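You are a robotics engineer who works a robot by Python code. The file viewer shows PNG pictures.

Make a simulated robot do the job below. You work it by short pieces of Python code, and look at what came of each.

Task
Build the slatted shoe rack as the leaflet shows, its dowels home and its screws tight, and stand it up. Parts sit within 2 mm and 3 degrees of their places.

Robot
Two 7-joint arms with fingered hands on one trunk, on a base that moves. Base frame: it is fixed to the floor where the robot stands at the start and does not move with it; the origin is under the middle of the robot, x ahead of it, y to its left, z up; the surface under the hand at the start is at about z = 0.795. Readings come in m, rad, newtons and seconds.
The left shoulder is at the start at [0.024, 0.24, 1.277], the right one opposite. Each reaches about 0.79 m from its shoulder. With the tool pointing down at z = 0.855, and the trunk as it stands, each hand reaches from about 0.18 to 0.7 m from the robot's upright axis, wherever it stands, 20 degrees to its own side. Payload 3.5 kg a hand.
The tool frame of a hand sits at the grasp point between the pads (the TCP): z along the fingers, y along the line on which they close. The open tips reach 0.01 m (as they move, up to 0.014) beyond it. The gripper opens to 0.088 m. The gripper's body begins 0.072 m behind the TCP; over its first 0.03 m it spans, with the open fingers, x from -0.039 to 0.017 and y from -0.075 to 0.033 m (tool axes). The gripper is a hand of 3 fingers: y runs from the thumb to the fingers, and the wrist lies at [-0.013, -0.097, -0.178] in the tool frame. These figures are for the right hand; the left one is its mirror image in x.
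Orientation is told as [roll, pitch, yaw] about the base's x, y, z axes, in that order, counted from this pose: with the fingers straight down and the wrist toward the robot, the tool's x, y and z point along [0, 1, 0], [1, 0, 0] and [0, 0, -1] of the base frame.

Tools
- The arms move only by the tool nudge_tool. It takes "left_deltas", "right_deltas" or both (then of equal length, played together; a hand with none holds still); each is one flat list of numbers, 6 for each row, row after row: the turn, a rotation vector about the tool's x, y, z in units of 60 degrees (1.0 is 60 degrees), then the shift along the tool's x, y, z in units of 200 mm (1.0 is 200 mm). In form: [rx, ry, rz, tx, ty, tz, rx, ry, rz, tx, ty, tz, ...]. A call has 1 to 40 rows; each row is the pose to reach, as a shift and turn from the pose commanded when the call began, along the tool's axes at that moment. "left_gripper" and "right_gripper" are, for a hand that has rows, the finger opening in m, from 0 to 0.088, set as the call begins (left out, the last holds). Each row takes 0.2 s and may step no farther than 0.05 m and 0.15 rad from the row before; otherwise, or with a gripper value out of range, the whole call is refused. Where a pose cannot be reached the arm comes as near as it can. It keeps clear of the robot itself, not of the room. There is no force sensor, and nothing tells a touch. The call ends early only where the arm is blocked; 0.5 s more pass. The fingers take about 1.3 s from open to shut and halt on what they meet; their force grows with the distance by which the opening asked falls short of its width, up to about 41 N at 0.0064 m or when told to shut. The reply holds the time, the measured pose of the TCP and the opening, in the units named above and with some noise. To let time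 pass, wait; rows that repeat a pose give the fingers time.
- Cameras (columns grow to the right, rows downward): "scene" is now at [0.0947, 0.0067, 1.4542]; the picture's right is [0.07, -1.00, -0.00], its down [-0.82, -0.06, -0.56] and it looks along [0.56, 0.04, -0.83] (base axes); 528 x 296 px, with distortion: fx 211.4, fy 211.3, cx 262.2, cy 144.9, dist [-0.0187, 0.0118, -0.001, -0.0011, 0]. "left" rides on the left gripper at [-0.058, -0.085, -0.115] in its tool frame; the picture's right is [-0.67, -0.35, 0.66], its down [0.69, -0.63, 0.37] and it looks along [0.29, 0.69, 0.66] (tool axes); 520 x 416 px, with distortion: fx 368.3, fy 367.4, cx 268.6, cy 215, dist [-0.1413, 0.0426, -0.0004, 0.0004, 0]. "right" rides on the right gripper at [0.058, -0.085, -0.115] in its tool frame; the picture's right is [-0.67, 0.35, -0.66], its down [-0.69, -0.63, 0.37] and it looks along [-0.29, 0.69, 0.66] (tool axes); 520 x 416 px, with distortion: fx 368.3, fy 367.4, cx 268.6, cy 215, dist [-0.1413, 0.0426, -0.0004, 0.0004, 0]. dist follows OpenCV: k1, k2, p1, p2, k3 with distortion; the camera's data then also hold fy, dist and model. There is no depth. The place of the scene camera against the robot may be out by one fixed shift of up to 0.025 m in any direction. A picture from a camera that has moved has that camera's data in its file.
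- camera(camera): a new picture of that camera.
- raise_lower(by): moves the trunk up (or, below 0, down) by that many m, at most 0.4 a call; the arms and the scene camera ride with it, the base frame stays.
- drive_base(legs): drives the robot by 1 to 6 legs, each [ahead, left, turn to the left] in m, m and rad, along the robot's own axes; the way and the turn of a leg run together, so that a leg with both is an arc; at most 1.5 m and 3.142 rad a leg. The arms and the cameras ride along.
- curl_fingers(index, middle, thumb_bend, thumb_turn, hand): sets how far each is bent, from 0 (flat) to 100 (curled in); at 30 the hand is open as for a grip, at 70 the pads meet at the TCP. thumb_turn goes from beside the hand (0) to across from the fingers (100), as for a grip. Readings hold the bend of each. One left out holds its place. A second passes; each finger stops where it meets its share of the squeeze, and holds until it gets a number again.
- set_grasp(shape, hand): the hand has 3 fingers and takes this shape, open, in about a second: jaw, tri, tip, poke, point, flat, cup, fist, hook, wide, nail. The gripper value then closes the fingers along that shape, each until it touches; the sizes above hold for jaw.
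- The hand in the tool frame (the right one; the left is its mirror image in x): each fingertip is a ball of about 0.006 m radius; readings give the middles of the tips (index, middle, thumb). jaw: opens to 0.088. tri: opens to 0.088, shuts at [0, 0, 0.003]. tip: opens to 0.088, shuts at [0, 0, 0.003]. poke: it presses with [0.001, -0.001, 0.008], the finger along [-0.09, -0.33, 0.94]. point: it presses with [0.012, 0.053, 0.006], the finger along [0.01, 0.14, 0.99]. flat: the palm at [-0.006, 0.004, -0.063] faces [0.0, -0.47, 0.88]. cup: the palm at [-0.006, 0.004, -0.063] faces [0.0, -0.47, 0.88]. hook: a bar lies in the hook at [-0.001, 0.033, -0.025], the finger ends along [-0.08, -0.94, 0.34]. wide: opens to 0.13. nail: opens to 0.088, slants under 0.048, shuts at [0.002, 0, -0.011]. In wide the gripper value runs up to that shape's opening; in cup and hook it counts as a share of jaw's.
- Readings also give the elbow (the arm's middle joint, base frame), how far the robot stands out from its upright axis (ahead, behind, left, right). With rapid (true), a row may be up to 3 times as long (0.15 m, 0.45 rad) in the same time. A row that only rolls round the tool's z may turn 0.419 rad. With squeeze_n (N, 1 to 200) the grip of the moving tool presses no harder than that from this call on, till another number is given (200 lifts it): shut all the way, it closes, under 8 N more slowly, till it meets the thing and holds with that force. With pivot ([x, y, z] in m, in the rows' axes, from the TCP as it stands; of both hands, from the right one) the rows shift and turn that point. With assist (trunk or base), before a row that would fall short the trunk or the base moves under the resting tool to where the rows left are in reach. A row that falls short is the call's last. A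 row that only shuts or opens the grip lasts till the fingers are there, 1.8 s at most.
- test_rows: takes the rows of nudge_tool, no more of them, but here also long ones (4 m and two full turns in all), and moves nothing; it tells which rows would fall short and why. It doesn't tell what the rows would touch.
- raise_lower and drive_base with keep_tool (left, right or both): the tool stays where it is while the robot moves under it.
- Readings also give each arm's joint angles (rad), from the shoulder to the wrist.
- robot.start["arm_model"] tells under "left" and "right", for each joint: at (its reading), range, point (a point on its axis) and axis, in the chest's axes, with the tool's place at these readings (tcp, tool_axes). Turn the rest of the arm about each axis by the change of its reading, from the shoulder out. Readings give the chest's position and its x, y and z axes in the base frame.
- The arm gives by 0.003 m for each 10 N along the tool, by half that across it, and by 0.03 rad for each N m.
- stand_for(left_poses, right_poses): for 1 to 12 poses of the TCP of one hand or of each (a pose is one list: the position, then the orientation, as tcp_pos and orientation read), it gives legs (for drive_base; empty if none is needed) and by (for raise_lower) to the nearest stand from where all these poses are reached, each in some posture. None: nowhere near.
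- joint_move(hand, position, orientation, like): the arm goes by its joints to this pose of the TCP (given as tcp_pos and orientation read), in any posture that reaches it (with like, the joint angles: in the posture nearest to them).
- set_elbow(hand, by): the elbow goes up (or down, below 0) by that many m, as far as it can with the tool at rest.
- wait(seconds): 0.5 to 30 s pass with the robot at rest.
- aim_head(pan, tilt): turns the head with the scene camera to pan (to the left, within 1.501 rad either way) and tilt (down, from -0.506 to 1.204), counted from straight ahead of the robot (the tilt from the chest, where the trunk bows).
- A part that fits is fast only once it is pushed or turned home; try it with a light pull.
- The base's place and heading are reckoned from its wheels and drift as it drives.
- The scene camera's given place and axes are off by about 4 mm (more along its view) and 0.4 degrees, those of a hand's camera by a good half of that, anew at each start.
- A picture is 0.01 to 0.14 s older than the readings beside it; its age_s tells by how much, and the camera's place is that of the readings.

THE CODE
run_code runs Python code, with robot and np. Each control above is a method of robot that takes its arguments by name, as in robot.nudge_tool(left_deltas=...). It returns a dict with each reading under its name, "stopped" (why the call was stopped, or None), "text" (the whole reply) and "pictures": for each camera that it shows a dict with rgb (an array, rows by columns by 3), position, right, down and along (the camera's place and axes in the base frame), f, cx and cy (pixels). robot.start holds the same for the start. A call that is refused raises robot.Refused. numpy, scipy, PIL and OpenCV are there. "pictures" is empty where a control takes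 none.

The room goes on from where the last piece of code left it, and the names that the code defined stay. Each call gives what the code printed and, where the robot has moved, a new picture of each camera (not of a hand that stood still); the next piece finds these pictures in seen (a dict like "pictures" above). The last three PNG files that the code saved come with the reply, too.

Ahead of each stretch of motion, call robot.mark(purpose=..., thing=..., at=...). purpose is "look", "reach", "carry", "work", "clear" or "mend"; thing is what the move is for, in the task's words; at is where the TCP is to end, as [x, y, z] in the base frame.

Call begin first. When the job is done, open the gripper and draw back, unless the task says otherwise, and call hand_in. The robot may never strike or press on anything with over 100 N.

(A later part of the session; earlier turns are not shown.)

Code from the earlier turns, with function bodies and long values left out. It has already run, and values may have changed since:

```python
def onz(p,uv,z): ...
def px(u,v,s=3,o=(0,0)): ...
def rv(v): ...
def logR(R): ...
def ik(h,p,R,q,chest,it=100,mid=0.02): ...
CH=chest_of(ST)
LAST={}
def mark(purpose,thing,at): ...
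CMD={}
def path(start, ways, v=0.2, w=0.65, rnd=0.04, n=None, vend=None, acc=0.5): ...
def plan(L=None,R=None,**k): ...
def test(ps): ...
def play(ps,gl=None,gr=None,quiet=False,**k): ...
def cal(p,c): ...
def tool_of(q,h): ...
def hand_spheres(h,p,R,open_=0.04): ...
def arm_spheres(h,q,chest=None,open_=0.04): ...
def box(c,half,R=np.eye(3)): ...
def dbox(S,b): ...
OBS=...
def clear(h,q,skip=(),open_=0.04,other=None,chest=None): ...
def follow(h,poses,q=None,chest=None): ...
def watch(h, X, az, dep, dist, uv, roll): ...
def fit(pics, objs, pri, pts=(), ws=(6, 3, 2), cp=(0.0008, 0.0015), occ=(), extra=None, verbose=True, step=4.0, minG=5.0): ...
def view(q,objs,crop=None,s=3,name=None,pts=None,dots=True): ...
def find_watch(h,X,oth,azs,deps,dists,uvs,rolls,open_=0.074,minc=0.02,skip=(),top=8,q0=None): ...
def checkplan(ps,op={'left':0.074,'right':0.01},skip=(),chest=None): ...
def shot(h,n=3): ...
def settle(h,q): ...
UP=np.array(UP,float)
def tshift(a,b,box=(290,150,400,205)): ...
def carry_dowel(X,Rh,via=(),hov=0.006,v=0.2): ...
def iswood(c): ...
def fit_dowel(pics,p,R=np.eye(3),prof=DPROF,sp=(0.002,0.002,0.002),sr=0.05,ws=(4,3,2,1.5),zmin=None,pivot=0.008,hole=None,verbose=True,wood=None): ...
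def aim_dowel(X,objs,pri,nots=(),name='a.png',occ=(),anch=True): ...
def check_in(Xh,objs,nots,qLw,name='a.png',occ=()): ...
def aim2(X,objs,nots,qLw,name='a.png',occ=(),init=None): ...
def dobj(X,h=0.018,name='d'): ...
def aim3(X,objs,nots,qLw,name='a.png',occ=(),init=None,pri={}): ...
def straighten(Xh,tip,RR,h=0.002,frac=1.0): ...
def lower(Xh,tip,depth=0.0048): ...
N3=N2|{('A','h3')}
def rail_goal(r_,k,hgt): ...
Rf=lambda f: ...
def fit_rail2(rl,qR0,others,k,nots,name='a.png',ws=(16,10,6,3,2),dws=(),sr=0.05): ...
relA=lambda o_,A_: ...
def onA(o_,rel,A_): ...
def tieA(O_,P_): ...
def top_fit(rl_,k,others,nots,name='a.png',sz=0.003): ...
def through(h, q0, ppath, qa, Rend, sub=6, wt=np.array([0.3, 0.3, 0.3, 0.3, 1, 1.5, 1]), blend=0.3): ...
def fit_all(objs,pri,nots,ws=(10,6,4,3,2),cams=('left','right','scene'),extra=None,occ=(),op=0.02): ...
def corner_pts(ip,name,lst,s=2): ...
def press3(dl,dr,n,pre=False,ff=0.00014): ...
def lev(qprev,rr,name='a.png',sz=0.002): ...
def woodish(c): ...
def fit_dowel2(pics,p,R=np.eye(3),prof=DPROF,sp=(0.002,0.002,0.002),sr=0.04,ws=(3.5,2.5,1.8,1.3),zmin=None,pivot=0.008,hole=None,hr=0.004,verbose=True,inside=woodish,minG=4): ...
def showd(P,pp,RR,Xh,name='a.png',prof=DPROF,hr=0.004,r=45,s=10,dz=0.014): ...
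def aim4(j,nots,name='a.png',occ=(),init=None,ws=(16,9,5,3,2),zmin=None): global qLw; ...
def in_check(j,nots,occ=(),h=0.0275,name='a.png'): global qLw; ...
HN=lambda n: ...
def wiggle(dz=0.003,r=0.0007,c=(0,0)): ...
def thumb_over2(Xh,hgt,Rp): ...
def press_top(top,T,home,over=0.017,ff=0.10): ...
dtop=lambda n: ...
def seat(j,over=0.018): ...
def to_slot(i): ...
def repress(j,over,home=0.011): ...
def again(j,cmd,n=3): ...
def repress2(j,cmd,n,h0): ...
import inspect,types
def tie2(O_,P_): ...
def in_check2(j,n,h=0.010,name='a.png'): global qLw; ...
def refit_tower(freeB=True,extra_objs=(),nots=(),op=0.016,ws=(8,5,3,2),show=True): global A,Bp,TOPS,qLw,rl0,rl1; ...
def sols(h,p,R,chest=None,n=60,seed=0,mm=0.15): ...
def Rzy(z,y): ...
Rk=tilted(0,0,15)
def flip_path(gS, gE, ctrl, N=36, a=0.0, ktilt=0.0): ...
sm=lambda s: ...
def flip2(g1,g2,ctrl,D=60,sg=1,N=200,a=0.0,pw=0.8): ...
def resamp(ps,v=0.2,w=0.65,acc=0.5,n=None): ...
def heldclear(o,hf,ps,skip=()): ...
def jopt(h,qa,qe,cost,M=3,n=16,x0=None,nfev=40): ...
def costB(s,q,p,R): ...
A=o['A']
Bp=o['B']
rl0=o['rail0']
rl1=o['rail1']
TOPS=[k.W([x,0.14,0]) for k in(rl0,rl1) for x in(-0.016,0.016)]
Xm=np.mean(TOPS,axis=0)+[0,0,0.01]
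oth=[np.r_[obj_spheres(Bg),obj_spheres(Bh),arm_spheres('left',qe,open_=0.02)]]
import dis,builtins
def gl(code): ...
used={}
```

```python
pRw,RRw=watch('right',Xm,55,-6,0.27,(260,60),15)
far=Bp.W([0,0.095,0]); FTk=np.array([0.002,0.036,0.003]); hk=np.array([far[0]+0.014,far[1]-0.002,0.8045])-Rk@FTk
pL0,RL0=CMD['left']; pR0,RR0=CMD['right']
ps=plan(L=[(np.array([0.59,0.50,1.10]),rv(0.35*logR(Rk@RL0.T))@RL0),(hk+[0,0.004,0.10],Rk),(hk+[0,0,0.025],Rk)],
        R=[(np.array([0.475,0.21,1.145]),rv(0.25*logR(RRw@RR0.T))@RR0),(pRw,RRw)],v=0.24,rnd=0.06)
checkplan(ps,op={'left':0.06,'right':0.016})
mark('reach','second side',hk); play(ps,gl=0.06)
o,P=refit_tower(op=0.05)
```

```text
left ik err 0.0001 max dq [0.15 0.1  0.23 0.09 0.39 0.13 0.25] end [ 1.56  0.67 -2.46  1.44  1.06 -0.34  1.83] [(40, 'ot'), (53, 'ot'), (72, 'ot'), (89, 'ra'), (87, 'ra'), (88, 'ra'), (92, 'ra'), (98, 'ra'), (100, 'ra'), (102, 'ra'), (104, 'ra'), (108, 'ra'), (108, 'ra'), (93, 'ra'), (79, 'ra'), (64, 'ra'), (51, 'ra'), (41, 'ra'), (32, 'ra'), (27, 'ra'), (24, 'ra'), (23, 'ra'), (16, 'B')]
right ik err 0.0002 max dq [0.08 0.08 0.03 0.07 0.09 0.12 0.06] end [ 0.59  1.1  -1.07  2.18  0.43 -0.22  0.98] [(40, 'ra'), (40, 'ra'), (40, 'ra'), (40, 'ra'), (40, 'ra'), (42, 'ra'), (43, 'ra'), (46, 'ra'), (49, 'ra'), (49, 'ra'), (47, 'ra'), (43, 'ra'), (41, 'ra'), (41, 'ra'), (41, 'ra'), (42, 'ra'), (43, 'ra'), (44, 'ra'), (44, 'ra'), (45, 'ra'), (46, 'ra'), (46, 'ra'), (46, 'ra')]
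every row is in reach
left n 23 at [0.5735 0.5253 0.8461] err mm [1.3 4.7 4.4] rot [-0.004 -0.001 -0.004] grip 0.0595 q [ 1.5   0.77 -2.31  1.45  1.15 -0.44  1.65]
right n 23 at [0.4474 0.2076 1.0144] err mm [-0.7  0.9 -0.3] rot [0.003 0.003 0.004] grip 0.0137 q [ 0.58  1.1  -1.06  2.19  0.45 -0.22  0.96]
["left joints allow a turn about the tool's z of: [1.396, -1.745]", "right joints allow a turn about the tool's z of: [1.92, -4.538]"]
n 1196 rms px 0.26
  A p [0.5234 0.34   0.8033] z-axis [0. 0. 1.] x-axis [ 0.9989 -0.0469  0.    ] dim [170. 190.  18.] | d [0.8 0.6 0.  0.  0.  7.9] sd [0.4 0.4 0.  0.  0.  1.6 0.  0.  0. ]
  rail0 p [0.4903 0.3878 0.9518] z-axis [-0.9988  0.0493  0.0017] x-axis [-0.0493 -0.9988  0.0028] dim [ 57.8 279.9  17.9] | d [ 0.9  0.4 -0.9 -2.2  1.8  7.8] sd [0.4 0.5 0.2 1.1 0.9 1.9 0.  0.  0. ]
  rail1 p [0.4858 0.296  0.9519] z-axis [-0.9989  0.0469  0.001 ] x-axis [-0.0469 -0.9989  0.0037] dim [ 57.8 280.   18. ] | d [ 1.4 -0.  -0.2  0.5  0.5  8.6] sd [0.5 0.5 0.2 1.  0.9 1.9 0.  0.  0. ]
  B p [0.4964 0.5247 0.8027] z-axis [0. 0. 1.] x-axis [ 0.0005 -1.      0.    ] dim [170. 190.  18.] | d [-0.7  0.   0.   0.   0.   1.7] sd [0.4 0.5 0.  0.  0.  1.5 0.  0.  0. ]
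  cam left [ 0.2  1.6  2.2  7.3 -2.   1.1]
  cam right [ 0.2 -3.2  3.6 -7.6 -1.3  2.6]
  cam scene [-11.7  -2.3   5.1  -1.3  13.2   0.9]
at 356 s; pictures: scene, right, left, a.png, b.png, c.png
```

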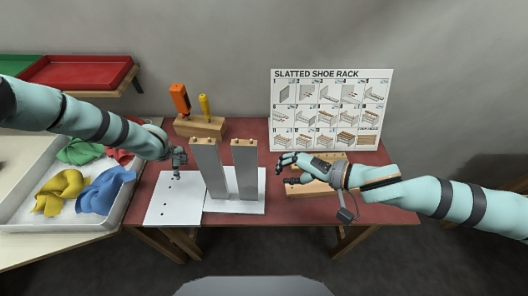

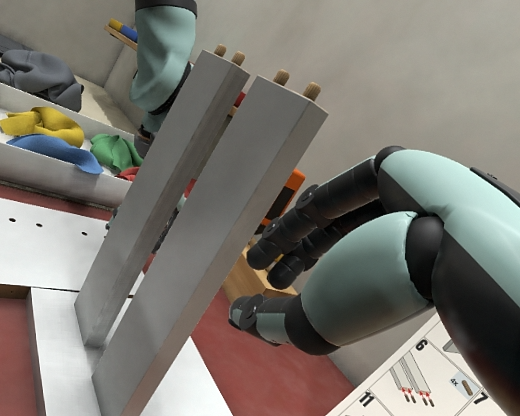

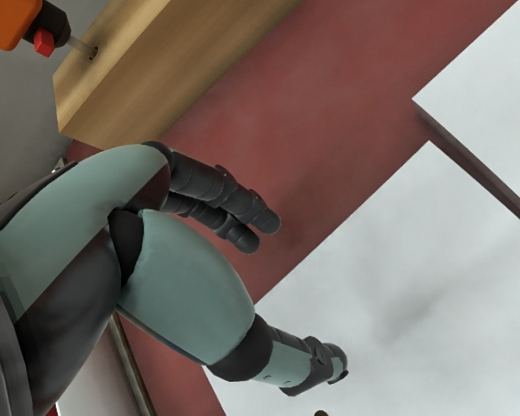

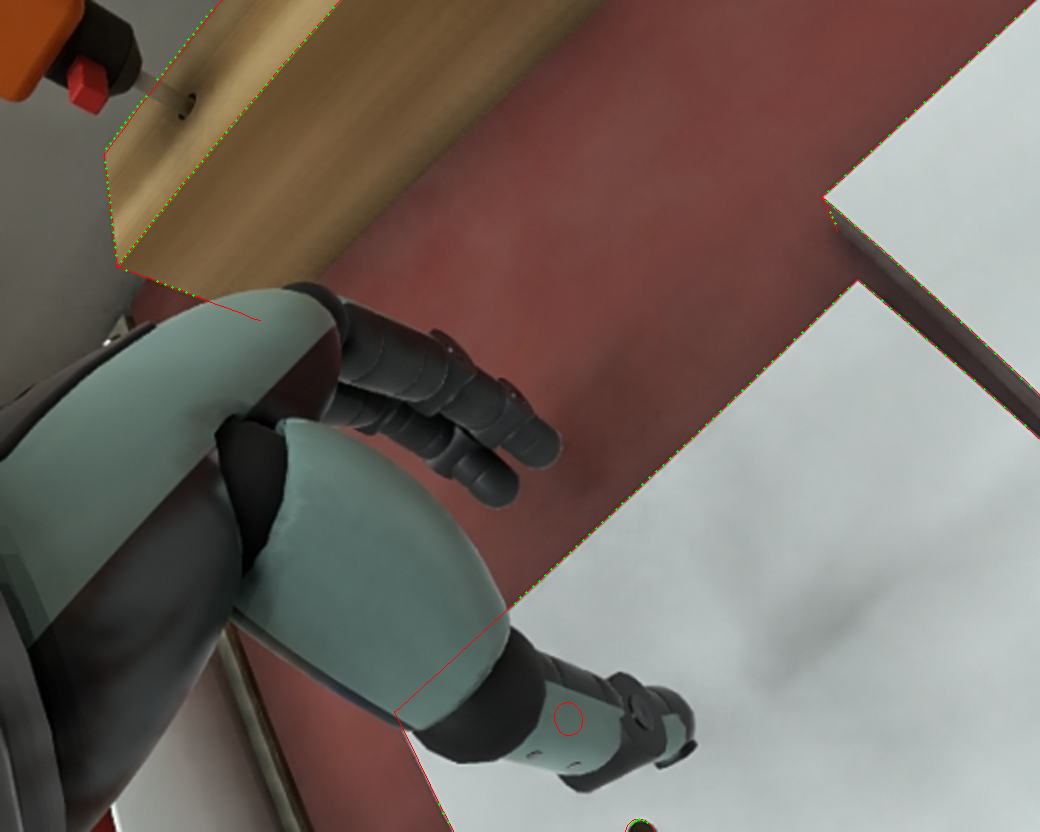

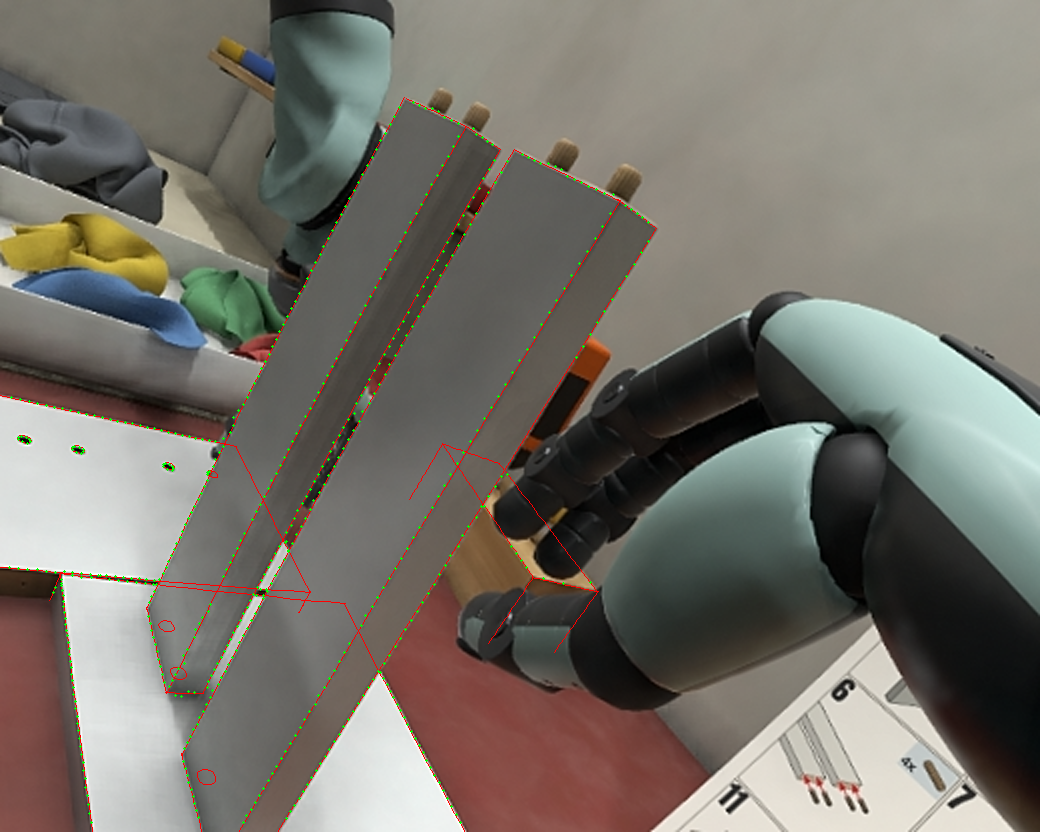

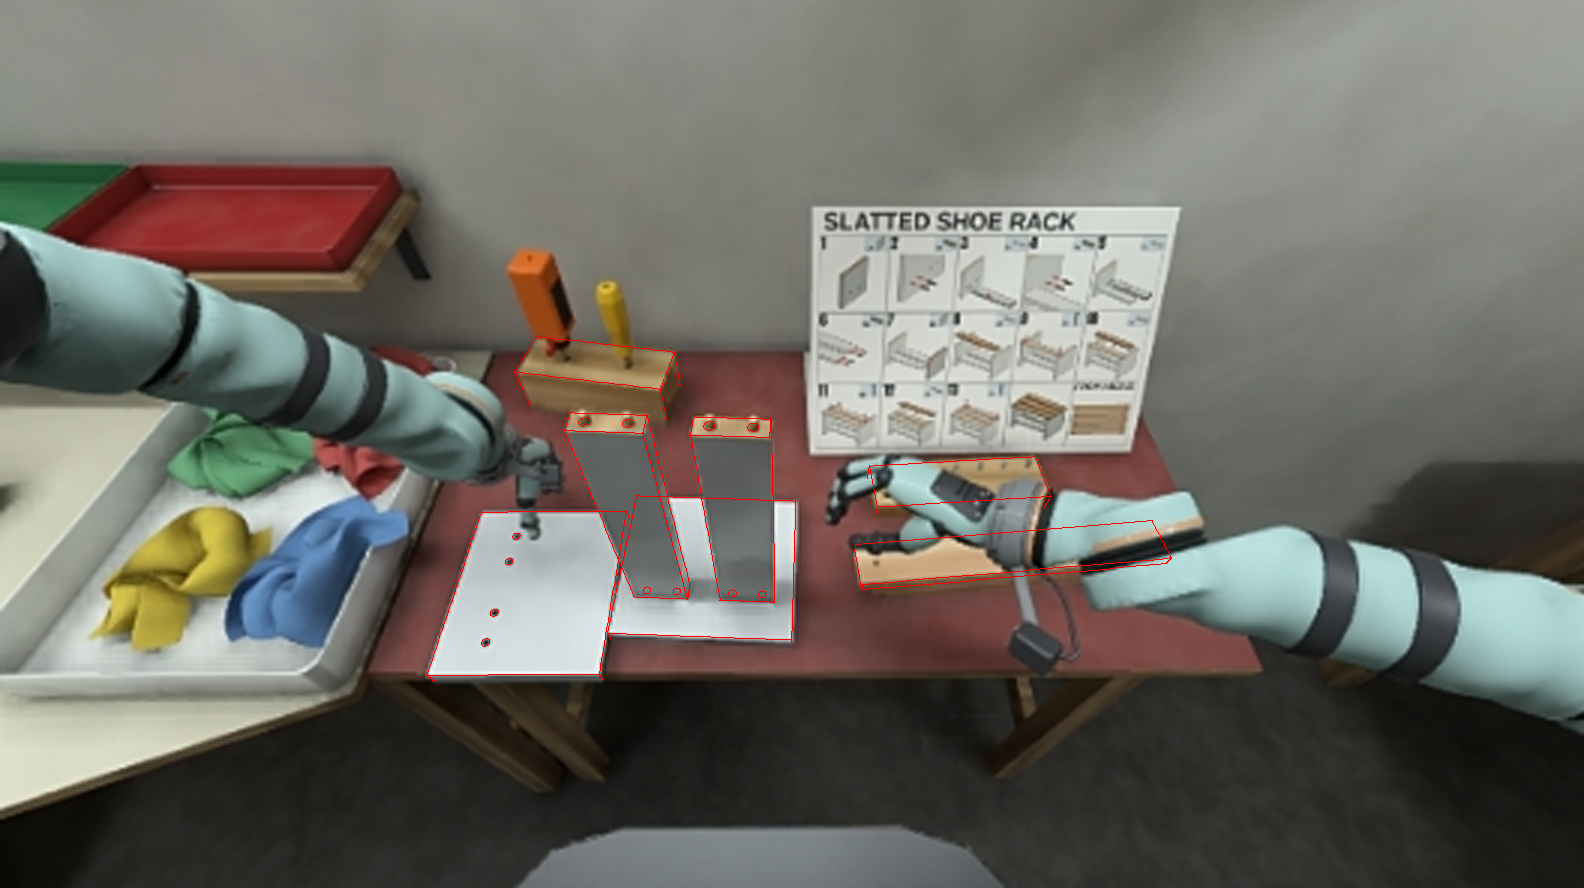

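```python
def take(o,P,st=('left','right')):
    global A,Bp,rl0,rl1,TOPS
    A=o['A']; Bp=o['B']; rl0=o['rail0']; rl1=o['rail1']
    TOPS=[k.W([x,0.14,0]) for k in(rl0,rl1) for x in(-0.016,0.016)]
    for k in(A,Bp,rl0,rl1): OBS[k.name]=k.box()
    for h_,q_ in zip(('left','right'),P):
        if h_ in st: settle(h_,q_)
take(o,P); print(LAST['left_fingertips'])
far=Bp.W([0,0.095,0]); hk=np.array([far[0]+0.013,far[1]+0.000,0.8045])-Rk@FTk; end=hk+[-0.068,0.003,0]
ps={'left':path(CMD['left'],[(hk,Rk),(end,Rk)],v=0.06,rnd=0.005)}
mark('work','second side',end); play(ps)
Bp.p=Bp.p+[-0.06,0.003,0]
o,P=refit_tower(op=0.05,ws=(14,8,5,3,2))
```

```text
left true-cmd mm [3.  3.7 1.8] mrad [-5.  -7.6 -6.4]
right true-cmd mm [-0.3  0.6  0.2] mrad [ 1.2  6.2 -0.1]
[[-0.0046, 0.0365, 0.0044], [0.01, 0.0359, 0.0038], [0.0007, -0.0371, 0.0021]]
left n 11 at [0.4992 0.5257 0.8183] err mm [-3.2 -0.1  1.6] rot [-0.004 -0.002 -0.004] grip 0.0585 q [ 1.26  0.94 -2.05  1.7   0.82 -0.72  1.88]
["left joints allow a turn about the tool's z of: [2.094, -1.92]"]
n 1143 rms px 0.25
  A p [0.5219 0.3397 0.8033] z-axis [0. 0. 1.] x-axis [ 0.9989 -0.0476  0.    ] dim [170. 190.  18.] | d [-1.4 -0.3  0.   0.   0.  -0.7] sd [0.5 0.4 0.  0.  0.  1.4 0.  0.  0. ]
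  rail0 p [0.4889 0.3874 0.9518] z-axis [-0.9987  0.0504  0.0012] x-axis [-0.0504 -0.9987  0.0034] dim [ 57.8 279.9  17.9] | d [-1.4 -0.3 -0.  -0.7 -0.5 -1.1] sd [0.5 0.5 0.2 1.1 0.9 1.8 0.  0.  0. ]
  rail1 p [0.4844 0.2957 0.952 ] z-axis [-0.9989  0.0475  0.0007] x-axis [-0.0475 -0.9989  0.0042] dim [ 57.8 280.   18. ] | d [-1.5 -0.3  0.  -0.5 -0.2 -0.5] sd [0.5 0.5 0.2 1.  0.9 1.9 0.  0.  0. ]
  B p [0.4342 0.5253 0.8027] z-axis [0. 0. 1.] x-axis [ 0.0133 -0.9999  0.    ] dim [170. 190.  18.] | d [-2.2 -2.4  0.   0.   0.  12.8] sd [0.5 0.5 0.  0.  0.  1.7 0.  0.  0. ]
  cam left [-0.3  0.9  1.4  3.2 -0.2  0.2]
  cam right [-0.9 -3.4  2.2 -8.  -0.4  2.1]
  cam scene [-11.3   0.3   4.4   1.8  12.9  -0.5]
at 358 s; pictures: scene, left, a.png, b.png, c.png
```

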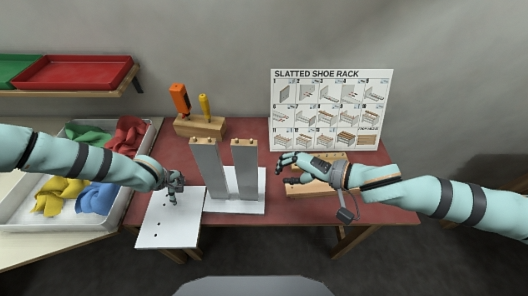

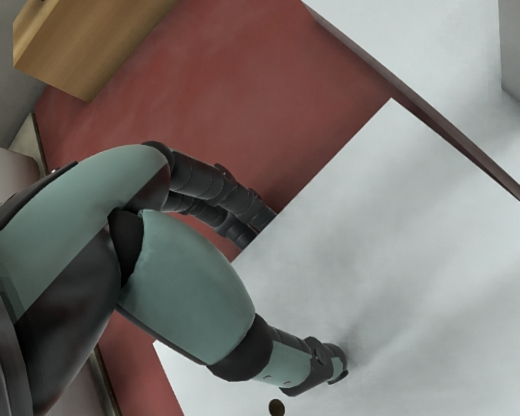

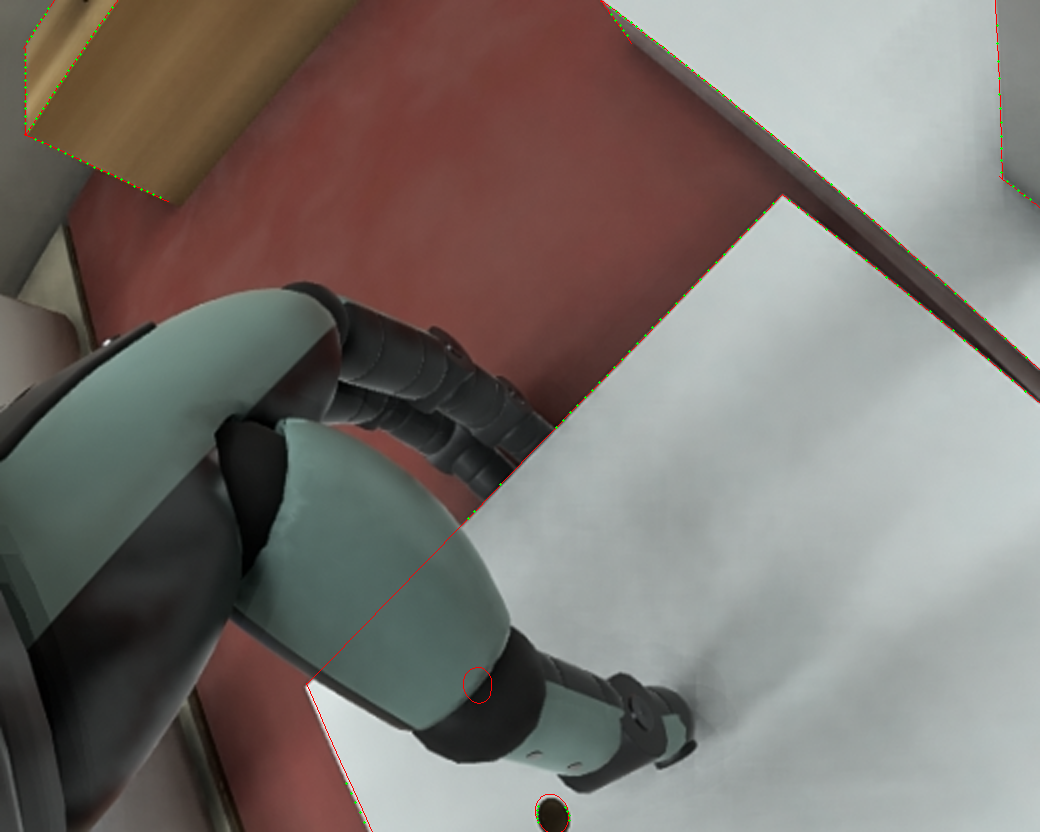

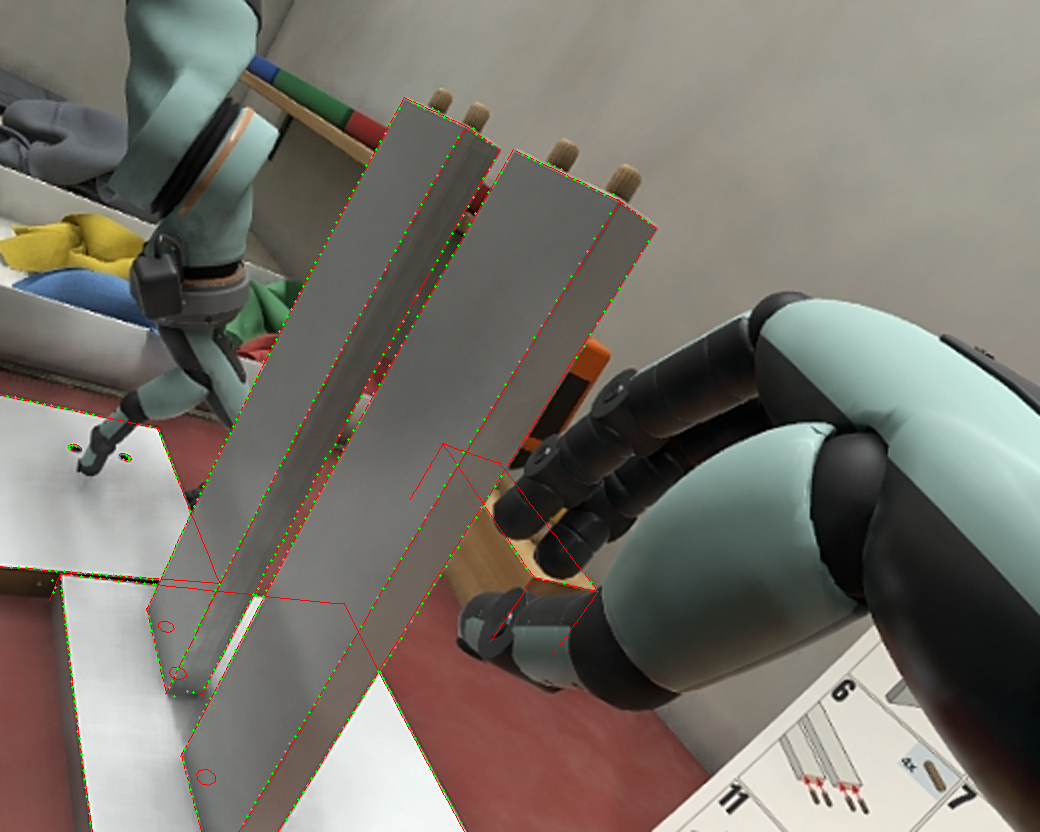

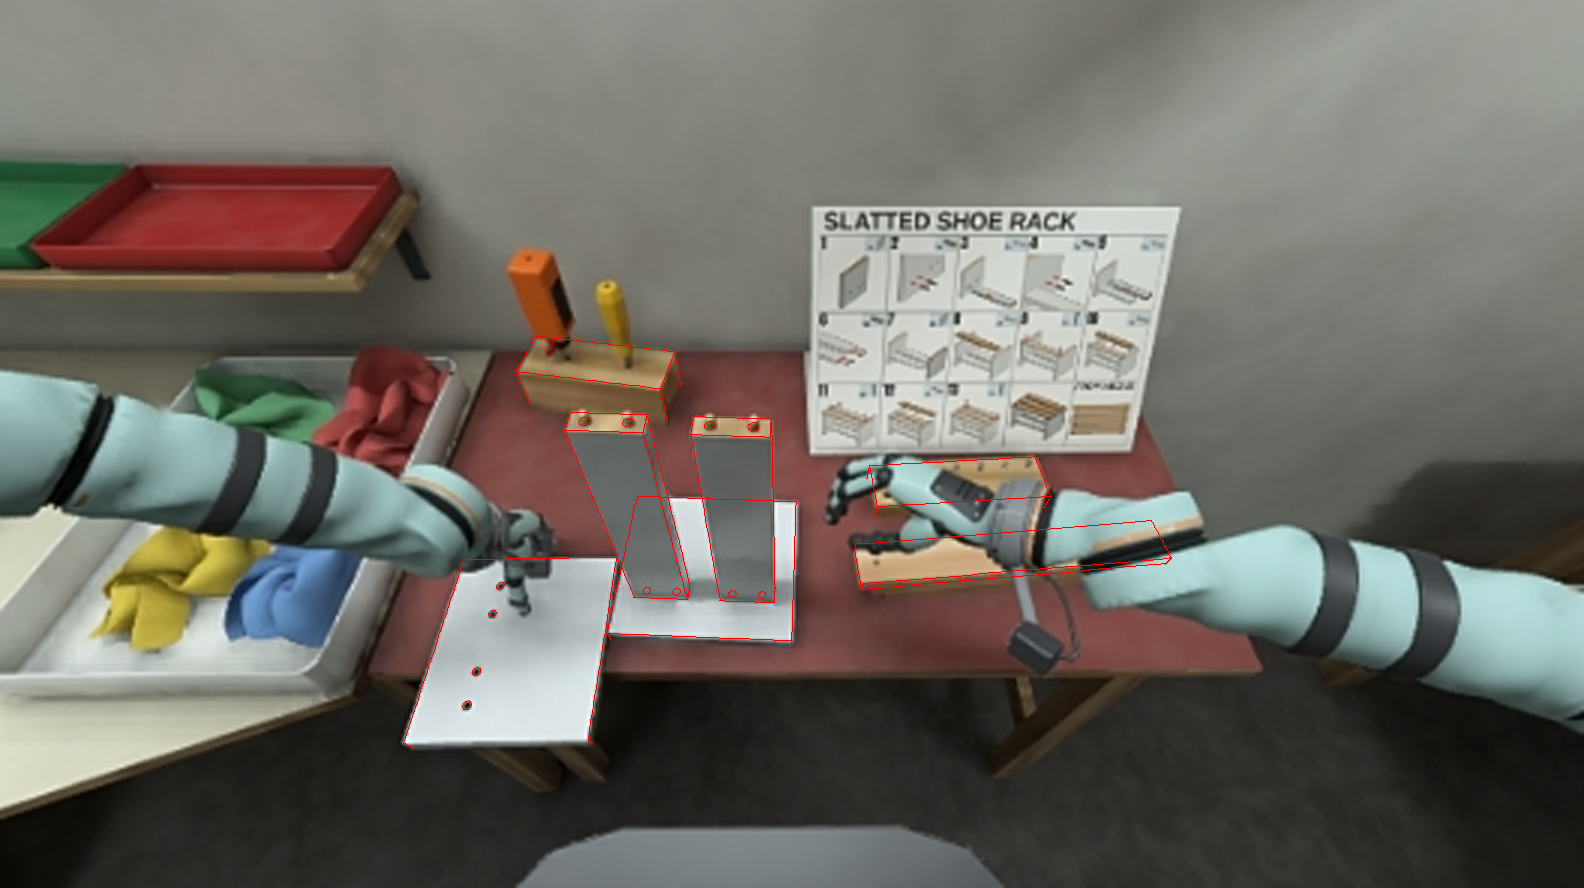

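```python
take(o,P); OBS['trunk']=box([0.04,0.275,0.95],[0.12,0.14,0.33])
gS=(Bp.W([0.0,-0.049,0]),Rzy(Bp.R[:,1],-UP)); preS=(Bp.W([0,-0.095-0.03,0]),gS[1])
pL0,RL0=CMD['left']; up1=(pL0+[0.005,0.003,0.04],RL0)
qa=follow('left',path(CMD['left'],[up1]))[0][-1]
def costfree(h,keys,op,mg=0.035):
    def c(s,q,p,R):
        S=arm_spheres(h,q,None,op); w=min(1,4*min(s,1-s)+0.4)
        return np.array([max(0,mg*w-dbox(S,OBS[k]).min())*60 for k in keys])
    return c
cands=[]
for qg in ([-0.18,0.89,-1.24,1.94,1.78,1.22,1.55],[0.2,0.92,-1.73,1.94,1.75,1.6,1.65],[0.49,0.83,-2.09,1.93,1.78,1.87,1.71]):
    qe=ik('left',*preS,np.array(qg),CH)[0]
    fp,Qf,s=jopt('left',qa,qe,costfree('left',('B','table','rail0','trunk','tray','table2'),0.06),nfev=15)
    ps=resamp(path(CMD['left'],[up1],n=10,acc=0.01)+fp,w=0.7,v=0.22); Q,E=follow('left',ps); cands.append(ps)
    print(s.cost,len(ps),E.max().round(4),'maxd',np.abs(np.diff(Q,axis=0)).max().round(2),Q[-1].round(2),qe.round(2),[int(clear('left',q,open_=0.06)[0]*1e3) for q in Q])
for (p,R),q in zip(cands[1],follow('left',cands[1])[0]): print(p.round(3),R[:,2].round(2),R[:,1].round(2),q.round(2))
```

```text
left true-cmd mm [-2.7 -0.6  0.4] mrad [-4.6 -5.9 -5.7]
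right true-cmd mm [-1.4 -0.1  0.1] mrad [ 1.   5.7 -0.8]
4.217006106448431 28 0.0002 maxd 0.12 [-0.22  0.86 -1.15  1.93  1.82  1.16  1.52] [-0.16  0.88 -1.23  1.93  1.81  1.22  1.54] [1, 25, 25, 26, 29, 33, 38, 43, 38, 38, 46, 51, 47, 43, 38, 34, 33, 36, 40, 40, 37, 35, 33, 29, 26, 27, 30, 31]
4.082040946903209 28 0.0002 maxd 0.1 [ 0.21  0.92 -1.7   1.93  1.8   1.57  1.63] [ 0.23  0.92 -1.72  1.93  1.8   1.59  1.64] [1, 25, 25, 27, 30, 33, 37, 40, 42, 44, 45, 44, 42, 39, 36, 35, 37, 40, 43, 39, 36, 35, 33, 30, 29, 29, 30, 31]
5.356104227842377 29 0.0002 maxd 0.16 [ 0.42  0.87 -1.96  1.93  1.81  1.77  1.69] [ 0.51  0.83 -2.08  1.93  1.82  1.86  1.72] [1, 25, 24, 25, 29, 34, 39, 44, 47, 49, 50, 50, 49, 46, 44, 42, 40, 38, 36, 35, 37, 36, 33, 35, 38, 34, 31, 31, 31]
[0.501 0.526 0.829] [-0.26  0.   -0.97] [ 0.97  0.   -0.26] [ 1.28  0.95 -2.06  1.72  0.85 -0.72  1.87]
[0.504 0.528 0.855] [-0.26  0.   -0.97] [ 0.97  0.   -0.26] [ 1.35  1.   -2.08  1.78  0.91 -0.74  1.84]
[0.491 0.523 0.859] [-0.31 -0.1  -0.94] [ 0.95  0.04 -0.32] [ 1.36  1.03 -2.08  1.8   0.98 -0.65  1.82]
[0.477 0.516 0.863] [-0.35 -0.22 -0.91] [ 0.92  0.07 -0.38] [ 1.36  1.07 -2.09  1.82  1.06 -0.56  1.79]
[0.465 0.507 0.869] [-0.38 -0.34 -0.86] [ 0.9   0.1  -0.43] [ 1.35  1.1  -2.09  1.84  1.13 -0.47  1.77]
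[0.454 0.498 0.875] [-0.39 -0.46 -0.8 ] [ 0.87  0.12 -0.49] [ 1.34  1.13 -2.1   1.86  1.19 -0.38  1.76]
[0.443 0.488 0.881] [-0.38 -0.57 -0.73] [ 0.83  0.14 -0.54] [ 1.32  1.16 -2.1   1.88  1.24 -0.28  1.75]
[0.43  0.477 0.886] [-0.36 -0.67 -0.65] [ 0.79  0.14 -0.59] [ 1.29  1.18 -2.1   1.91  1.28 -0.19  1.74]
[0.417 0.467 0.891] [-0.33 -0.76 -0.56] [ 0.75  0.15 -0.64] [ 1.26  1.21 -2.1   1.94  1.31 -0.1   1.75]
[0.402 0.458 0.894] [-0.3  -0.83 -0.47] [ 0.7   0.14 -0.7 ] [ 1.22  1.22 -2.1   1.97  1.33 -0.    1.75]
[0.386 0.448 0.897] [-0.25 -0.9  -0.37] [ 0.65  0.13 -0.75] [ 1.17  1.23 -2.1   2.    1.34  0.09  1.77]
[0.369 0.44  0.899] [-0.2  -0.94 -0.27] [ 0.59  0.11 -0.8 ] [ 1.1   1.24 -2.1   2.03  1.35  0.18  1.78]
[0.353 0.433 0.901] [-0.13 -0.98 -0.17] [ 0.53  0.08 -0.85] [ 1.04  1.24 -2.09  2.05  1.36  0.27  1.79]
[0.338 0.427 0.902] [-0.05 -1.   -0.09] [ 0.46  0.06 -0.89] [ 0.97  1.24 -2.08  2.07  1.37  0.36  1.79]
[0.324 0.423 0.901] [ 0.04 -1.   -0.01] [ 0.4   0.03 -0.92] [ 0.89  1.24 -2.07  2.09  1.38  0.45  1.79]
[0.313 0.421 0.899] [ 0.15 -0.99  0.05] [ 0.33  0.01 -0.94] [ 0.81  1.23 -2.05  2.1   1.41  0.54  1.78]
[0.304 0.422 0.895] [ 0.26 -0.96  0.09] [ 0.27 -0.01 -0.96] [ 0.73  1.21 -2.04  2.11  1.44  0.63  1.76]
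[0.297 0.425 0.888] [ 0.38 -0.92  0.1 ] [ 0.22 -0.02 -0.98] [ 0.66  1.19 -2.02  2.11  1.48  0.72  1.74]
[0.292 0.431 0.879] [ 0.5  -0.86  0.1 ] [ 0.17 -0.02 -0.99] [ 0.58  1.17 -2.    2.1   1.52  0.82  1.72]
[0.29  0.44  0.867] [ 0.61 -0.79  0.09] [ 0.13 -0.01 -0.99] [ 0.51  1.15 -1.98  2.09  1.57  0.92  1.69]
[0.29  0.45  0.854] [ 0.71 -0.7   0.06] [ 0.09 -0.   -1.  ] [ 0.45  1.12 -1.95  2.08  1.62  1.02  1.66]
[0.291 0.462 0.842] [ 0.8  -0.6   0.04] [ 0.06  0.01 -1.  ] [ 0.4   1.08 -1.91  2.05  1.66  1.12  1.64]
[0.294 0.475 0.831] [ 0.88 -0.48  0.02] [ 0.03  0.02 -1.  ] [ 0.35  1.05 -1.87  2.03  1.7   1.22  1.63]
[0.299 0.488 0.821] [ 0.93 -0.36  0.01] [ 0.01  0.02 -1.  ] [ 0.3   1.02 -1.83  2.    1.74  1.32  1.62]
[0.304 0.501 0.813] [ 0.97 -0.23  0.  ] [ 0.    0.02 -1.  ] [ 0.27  0.98 -1.78  1.98  1.76  1.41  1.62]
[0.308 0.513 0.807] [ 1.  -0.1  0. ] [ 0.    0.01 -1.  ] [ 0.24  0.95 -1.74  1.95  1.78  1.5   1.63]
[0.309 0.521 0.804] [ 1.   -0.01  0.  ] [ 0.  0. -1.] [ 0.22  0.93 -1.71  1.94  1.8   1.56  1.63]
[0.309 0.524 0.803] [ 1.    0.01 -0.  ] [-0.  0. -1.] [ 0.21  0.92 -1.7   1.93  1.8   1.57  1.63]
at 358 s; pictures: none, as the robot has not moved
```

```python
ps={'left':cands[1]}; print(test(ps).split('\n')[0])
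mark('reach','second side',gS[0]); play(ps)
o,P=refit_tower(op=0.05,ws=(14,8,5,3,2))
```

```text
every row is in reach
left n 28 at [0.3084 0.5247 0.805 ] err mm [-0.8  1.1  2.3] rot [-0.003 -0.005 -0.003] grip 0.0587 q [ 0.24  0.92 -1.74  1.94  1.79  1.6   1.64]
["left joints allow a turn about the tool's z of: [0.873, -0.873]"]
n 1197 rms px 0.27
  A p [0.5218 0.3393 0.8033] z-axis [0. 0. 1.] x-axis [ 0.9988 -0.0485  0.    ] dim [170. 190.  18.] | d [-0.1 -0.5  0.   0.   0.  -0.9] sd [0.5 0.5 0.  0.  0.  2.  0.  0.  0. ]
  rail0 p [0.4889 0.3872 0.9518] z-axis [-0.9987  0.0513  0.0012] x-axis [-0.0513 -0.9987  0.0031] dim [ 57.8 279.9  17.9] | d [-0.  -0.3 -0.   0.3  0.  -1. ] sd [0.5 0.6 0.2 1.2 0.9 2.2 0.  0.  0. ]
  rail1 p [0.4842 0.2953 0.9519] z-axis [-0.9988  0.0483  0.0008] x-axis [-0.0483 -0.9988  0.0042] dim [ 57.8 280.   18. ] | d [-0.2 -0.4 -0.   0.1  0.1 -0.8] sd [0.5 0.5 0.2 1.  0.9 2.3 0.  0.  0. ]
  B p [0.434  0.5252 0.8027] z-axis [0. 0. 1.] x-axis [ 0.0098 -1.      0.    ] dim [170. 190.  18.] | d [-0.2 -0.1  0.   0.   0.  -3.5] sd [0.6 0.6 0.  0.  0.  2.1 0.  0.  0. ]
  cam left [ 0.5  3.3  4.3  2.4 -3.4  5.1]
  cam right [-0.9 -3.4  1.8 -8.5  0.2  2.4]
  cam scene [-11.1   0.    4.3   1.   13.1  -0.3]
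at 365 s; pictures: scene, left, a.png, b.png, c.png
```

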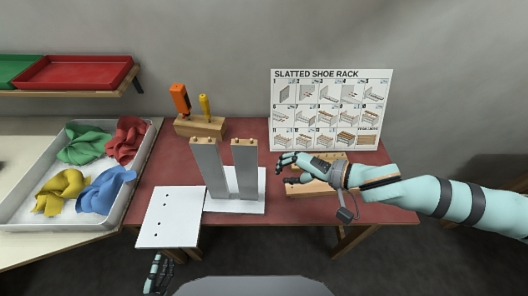

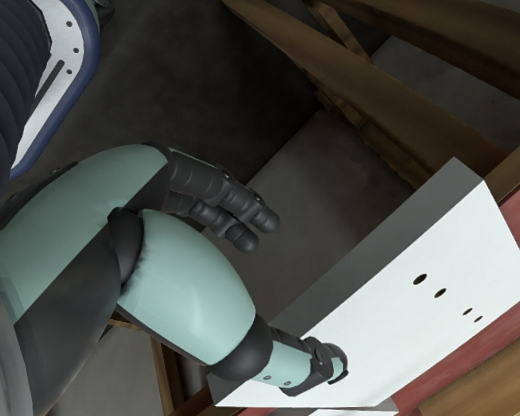

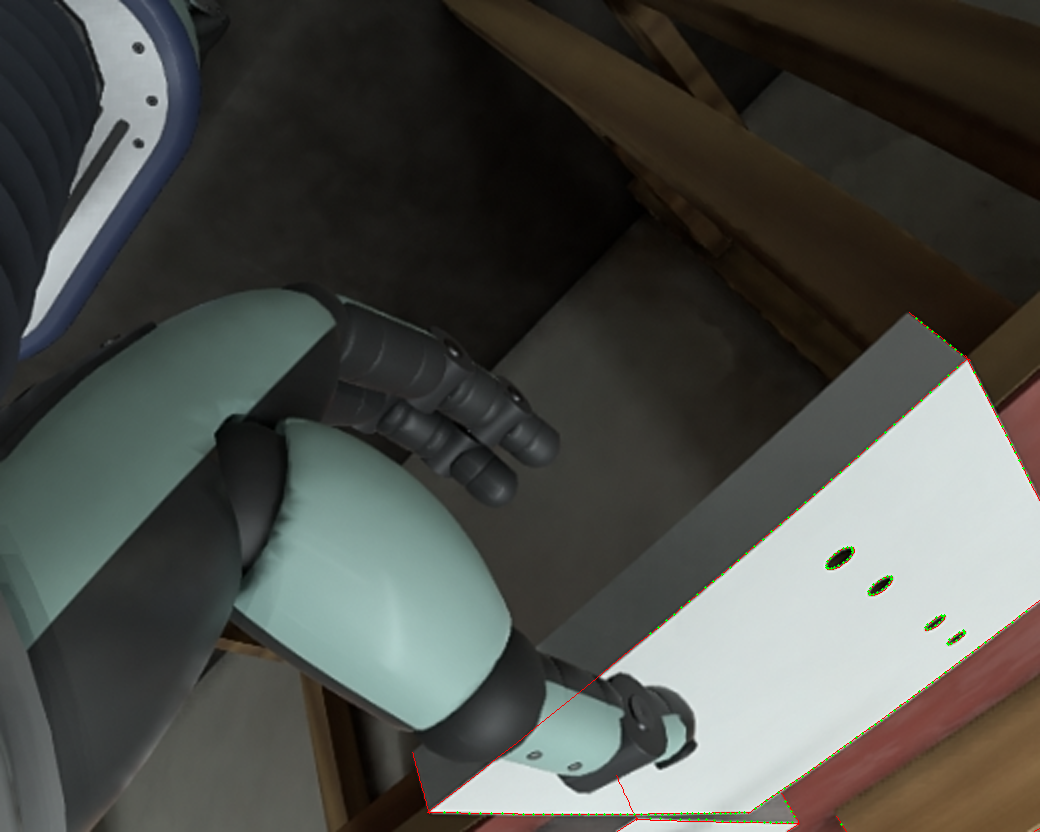

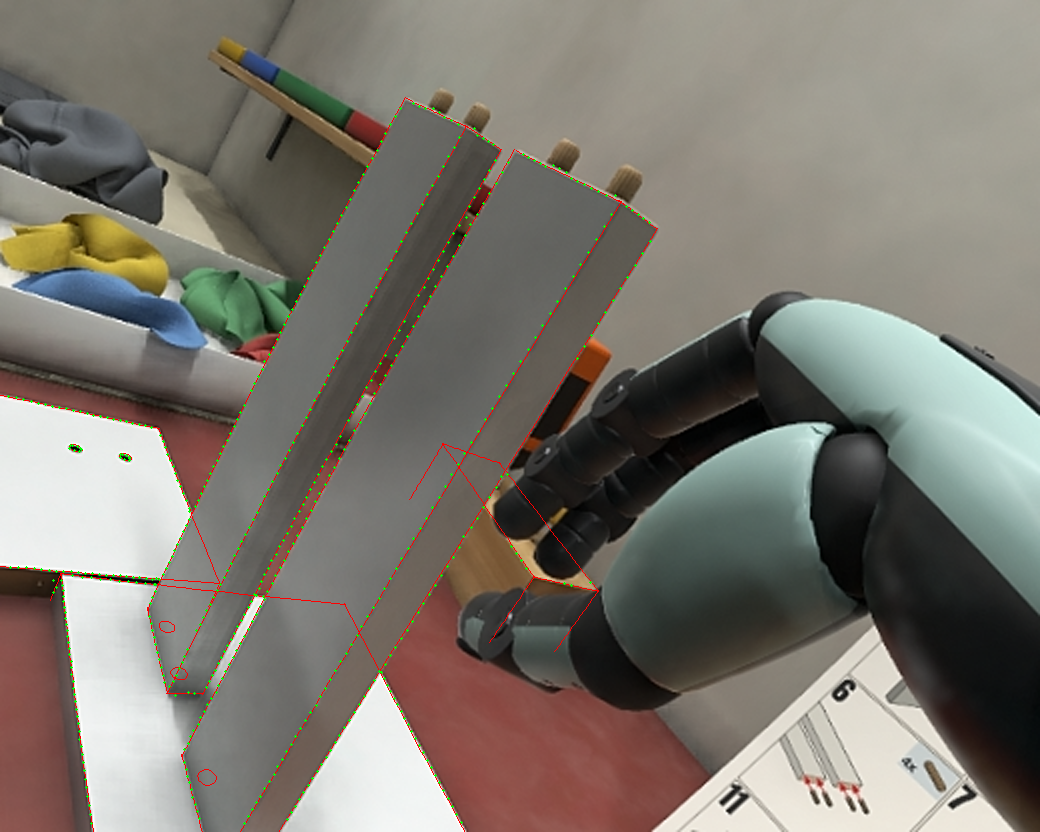

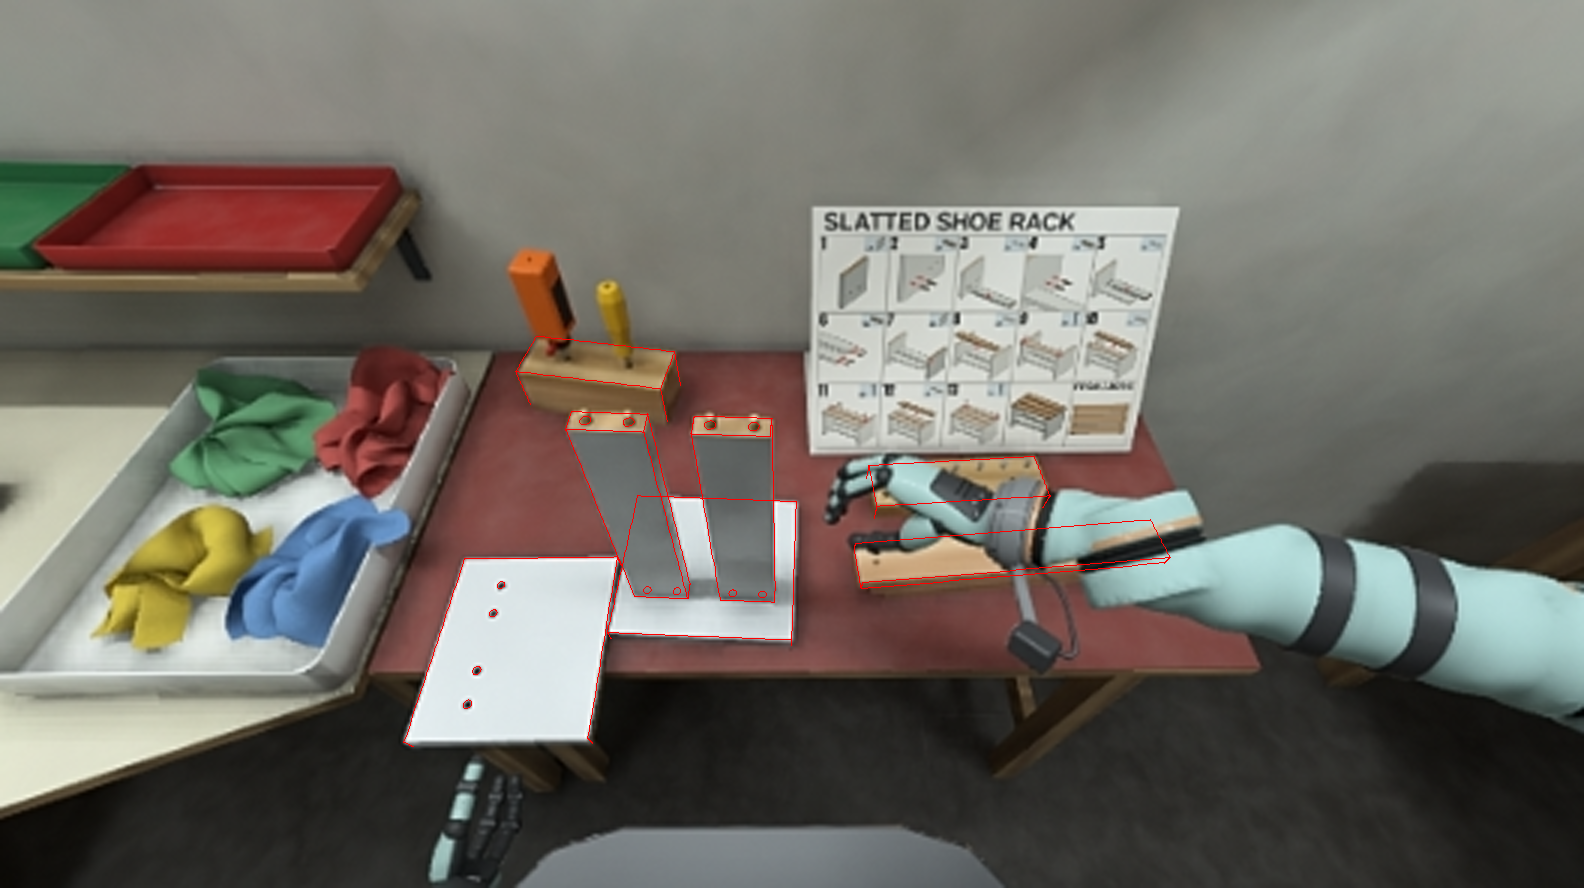

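```python
take(o,P)
print('table edge',onz(P[0],px(1003,407,2),0.7945),onz(P[0],px(1037,380,2),0.7945))
gS=(Bp.W([0.0,-0.049,0.0003]),Rzy(Bp.R[:,1],-UP)); print(gS[0])
ps={'left':path(CMD['left'],[gS],v=0.1)}; print(test(ps).split('\n')[0])
mark('reach','second side',gS[0]); play(ps)
q=shot('left',3); q['cp']=(0.002,0.004); q['not']=N3; o2,P2=fit([q],[Bp],{},ws=(8,5,3,2),minG=3); a=settle('left',P2[0]); print('tcp in B',Bp.R.T@(a[0]-Bp.p)); view(P2[0],[Bp],s=2,name='a.png')
```

```text
left true-cmd mm [ 2.1 -0.2  0.2] mrad [-1.3 -2.6 -4.6]
right true-cmd mm [-0.6 -0.2 -0. ] mrad [ 1.   5.6 -1.7]
table edge [[0.4048 0.6184 0.7945]] [[0.4063 0.6301 0.7945]]
[0.385  0.5247 0.803 ]
every row is in reach
left n 7 at [0.3842 0.5259 0.8032] err mm [-0.9  1.2  0.2] rot [-0.003 -0.005  0.002] grip 0.0587 q [ 0.39  0.92 -1.69  1.88  2.01  1.46  1.69]
["left joints allow a turn about the tool's z of: [0.873, -0.698]"]
n 302 rms px 0.26
  cam left [ 0.9  2.7  2.1  4.4 -3.3  1.9]
left true-cmd mm [ 0.  -0.1 -1.2] mrad [-0.2 -2.1 -1.3]
tcp in B [ 0.0001 -0.049  -0.0009]
at 366 s; pictures: scene, left, a.png
```

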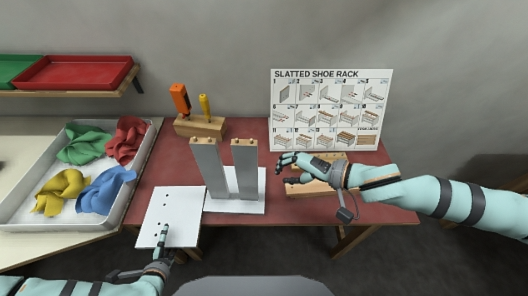

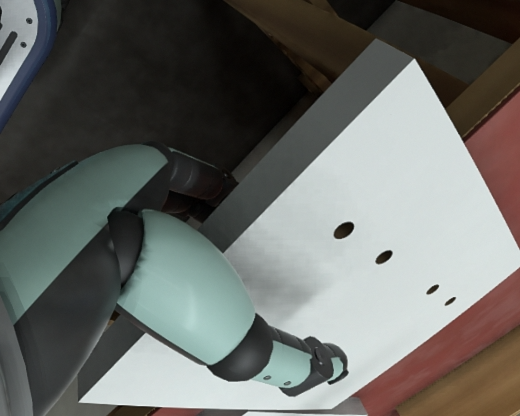

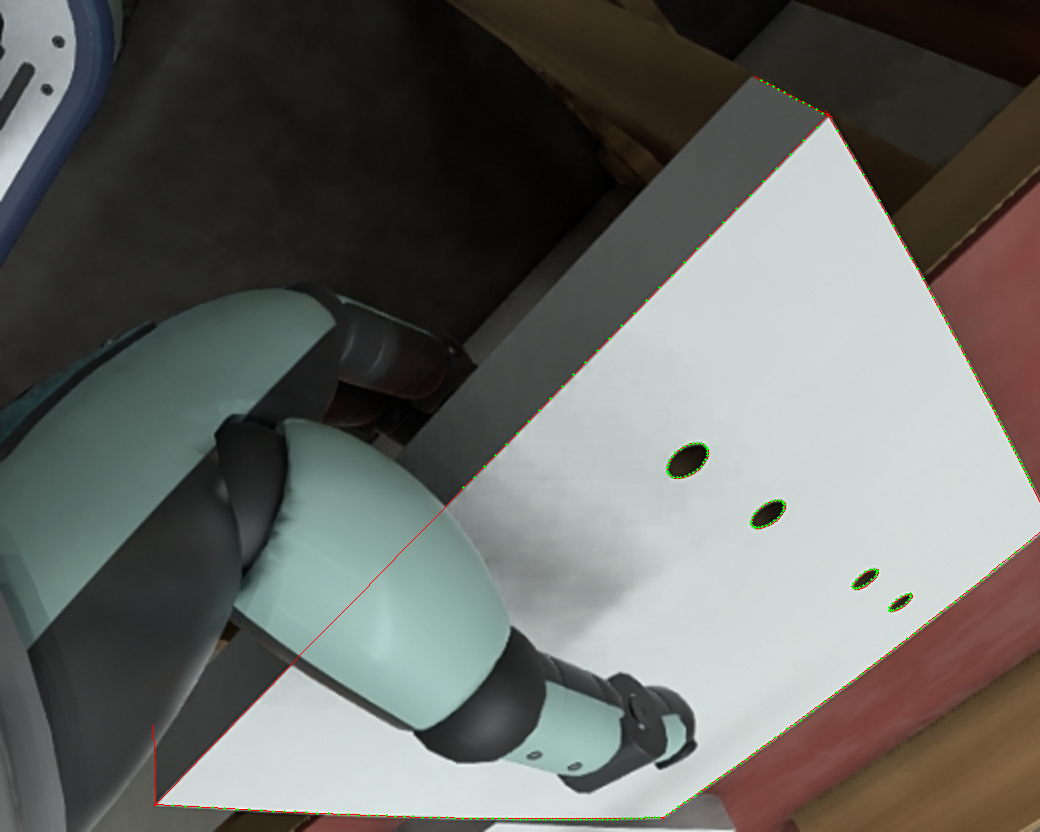

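```python
r=play({'left':[(CMD['left'][0]+[0,0,0.0012],CMD['left'][1])]},gl=0.0,squeeze_n=30); print(r['left_fingertips'])
def B_in_hand(Bi,name='a.png',ws=(14,8,5,3,2),s=0.003,sr=0.05):
    q=shot('left',3); q['cp']=(1e-5,1e-5); o2,P2=fit([q],[Bi],{'B':[s]*3+[sr]*3+[0]*3},ws=ws,minG=3,verbose=False); a=tool_of(P2[0],'left'); b=o2['B']
    view(P2[0],[b],s=2,name=name); return (a[1].T@(b.p-a[0]),a[1].T@b.R),a,b
relB,a,b=B_in_hand(Bp); print(relB[0].round(4),logR(relB[1]@(gS[1].T@Bp.R).T).round(3))
```

```text
left n 1 at [0.3838 0.5246 0.8043] err mm [-1.3 -0.   1.4] rot [-0.005 -0.006  0.003] grip 0.0468 q [ 0.39  0.92 -1.69  1.89  2.01  1.46  1.68]
["left joints allow a turn about the tool's z of: [0.873, -0.698]"]
[[-0.0047, 0.0289, 0.0031], [0.0097, 0.0292, 0.0027], [0.0004, -0.0307, 0.0034]]
[-0.0002  0.0007  0.0491] [-0.002 -0.002  0.   ]
at 368 s; pictures: scene, left, a.png
```

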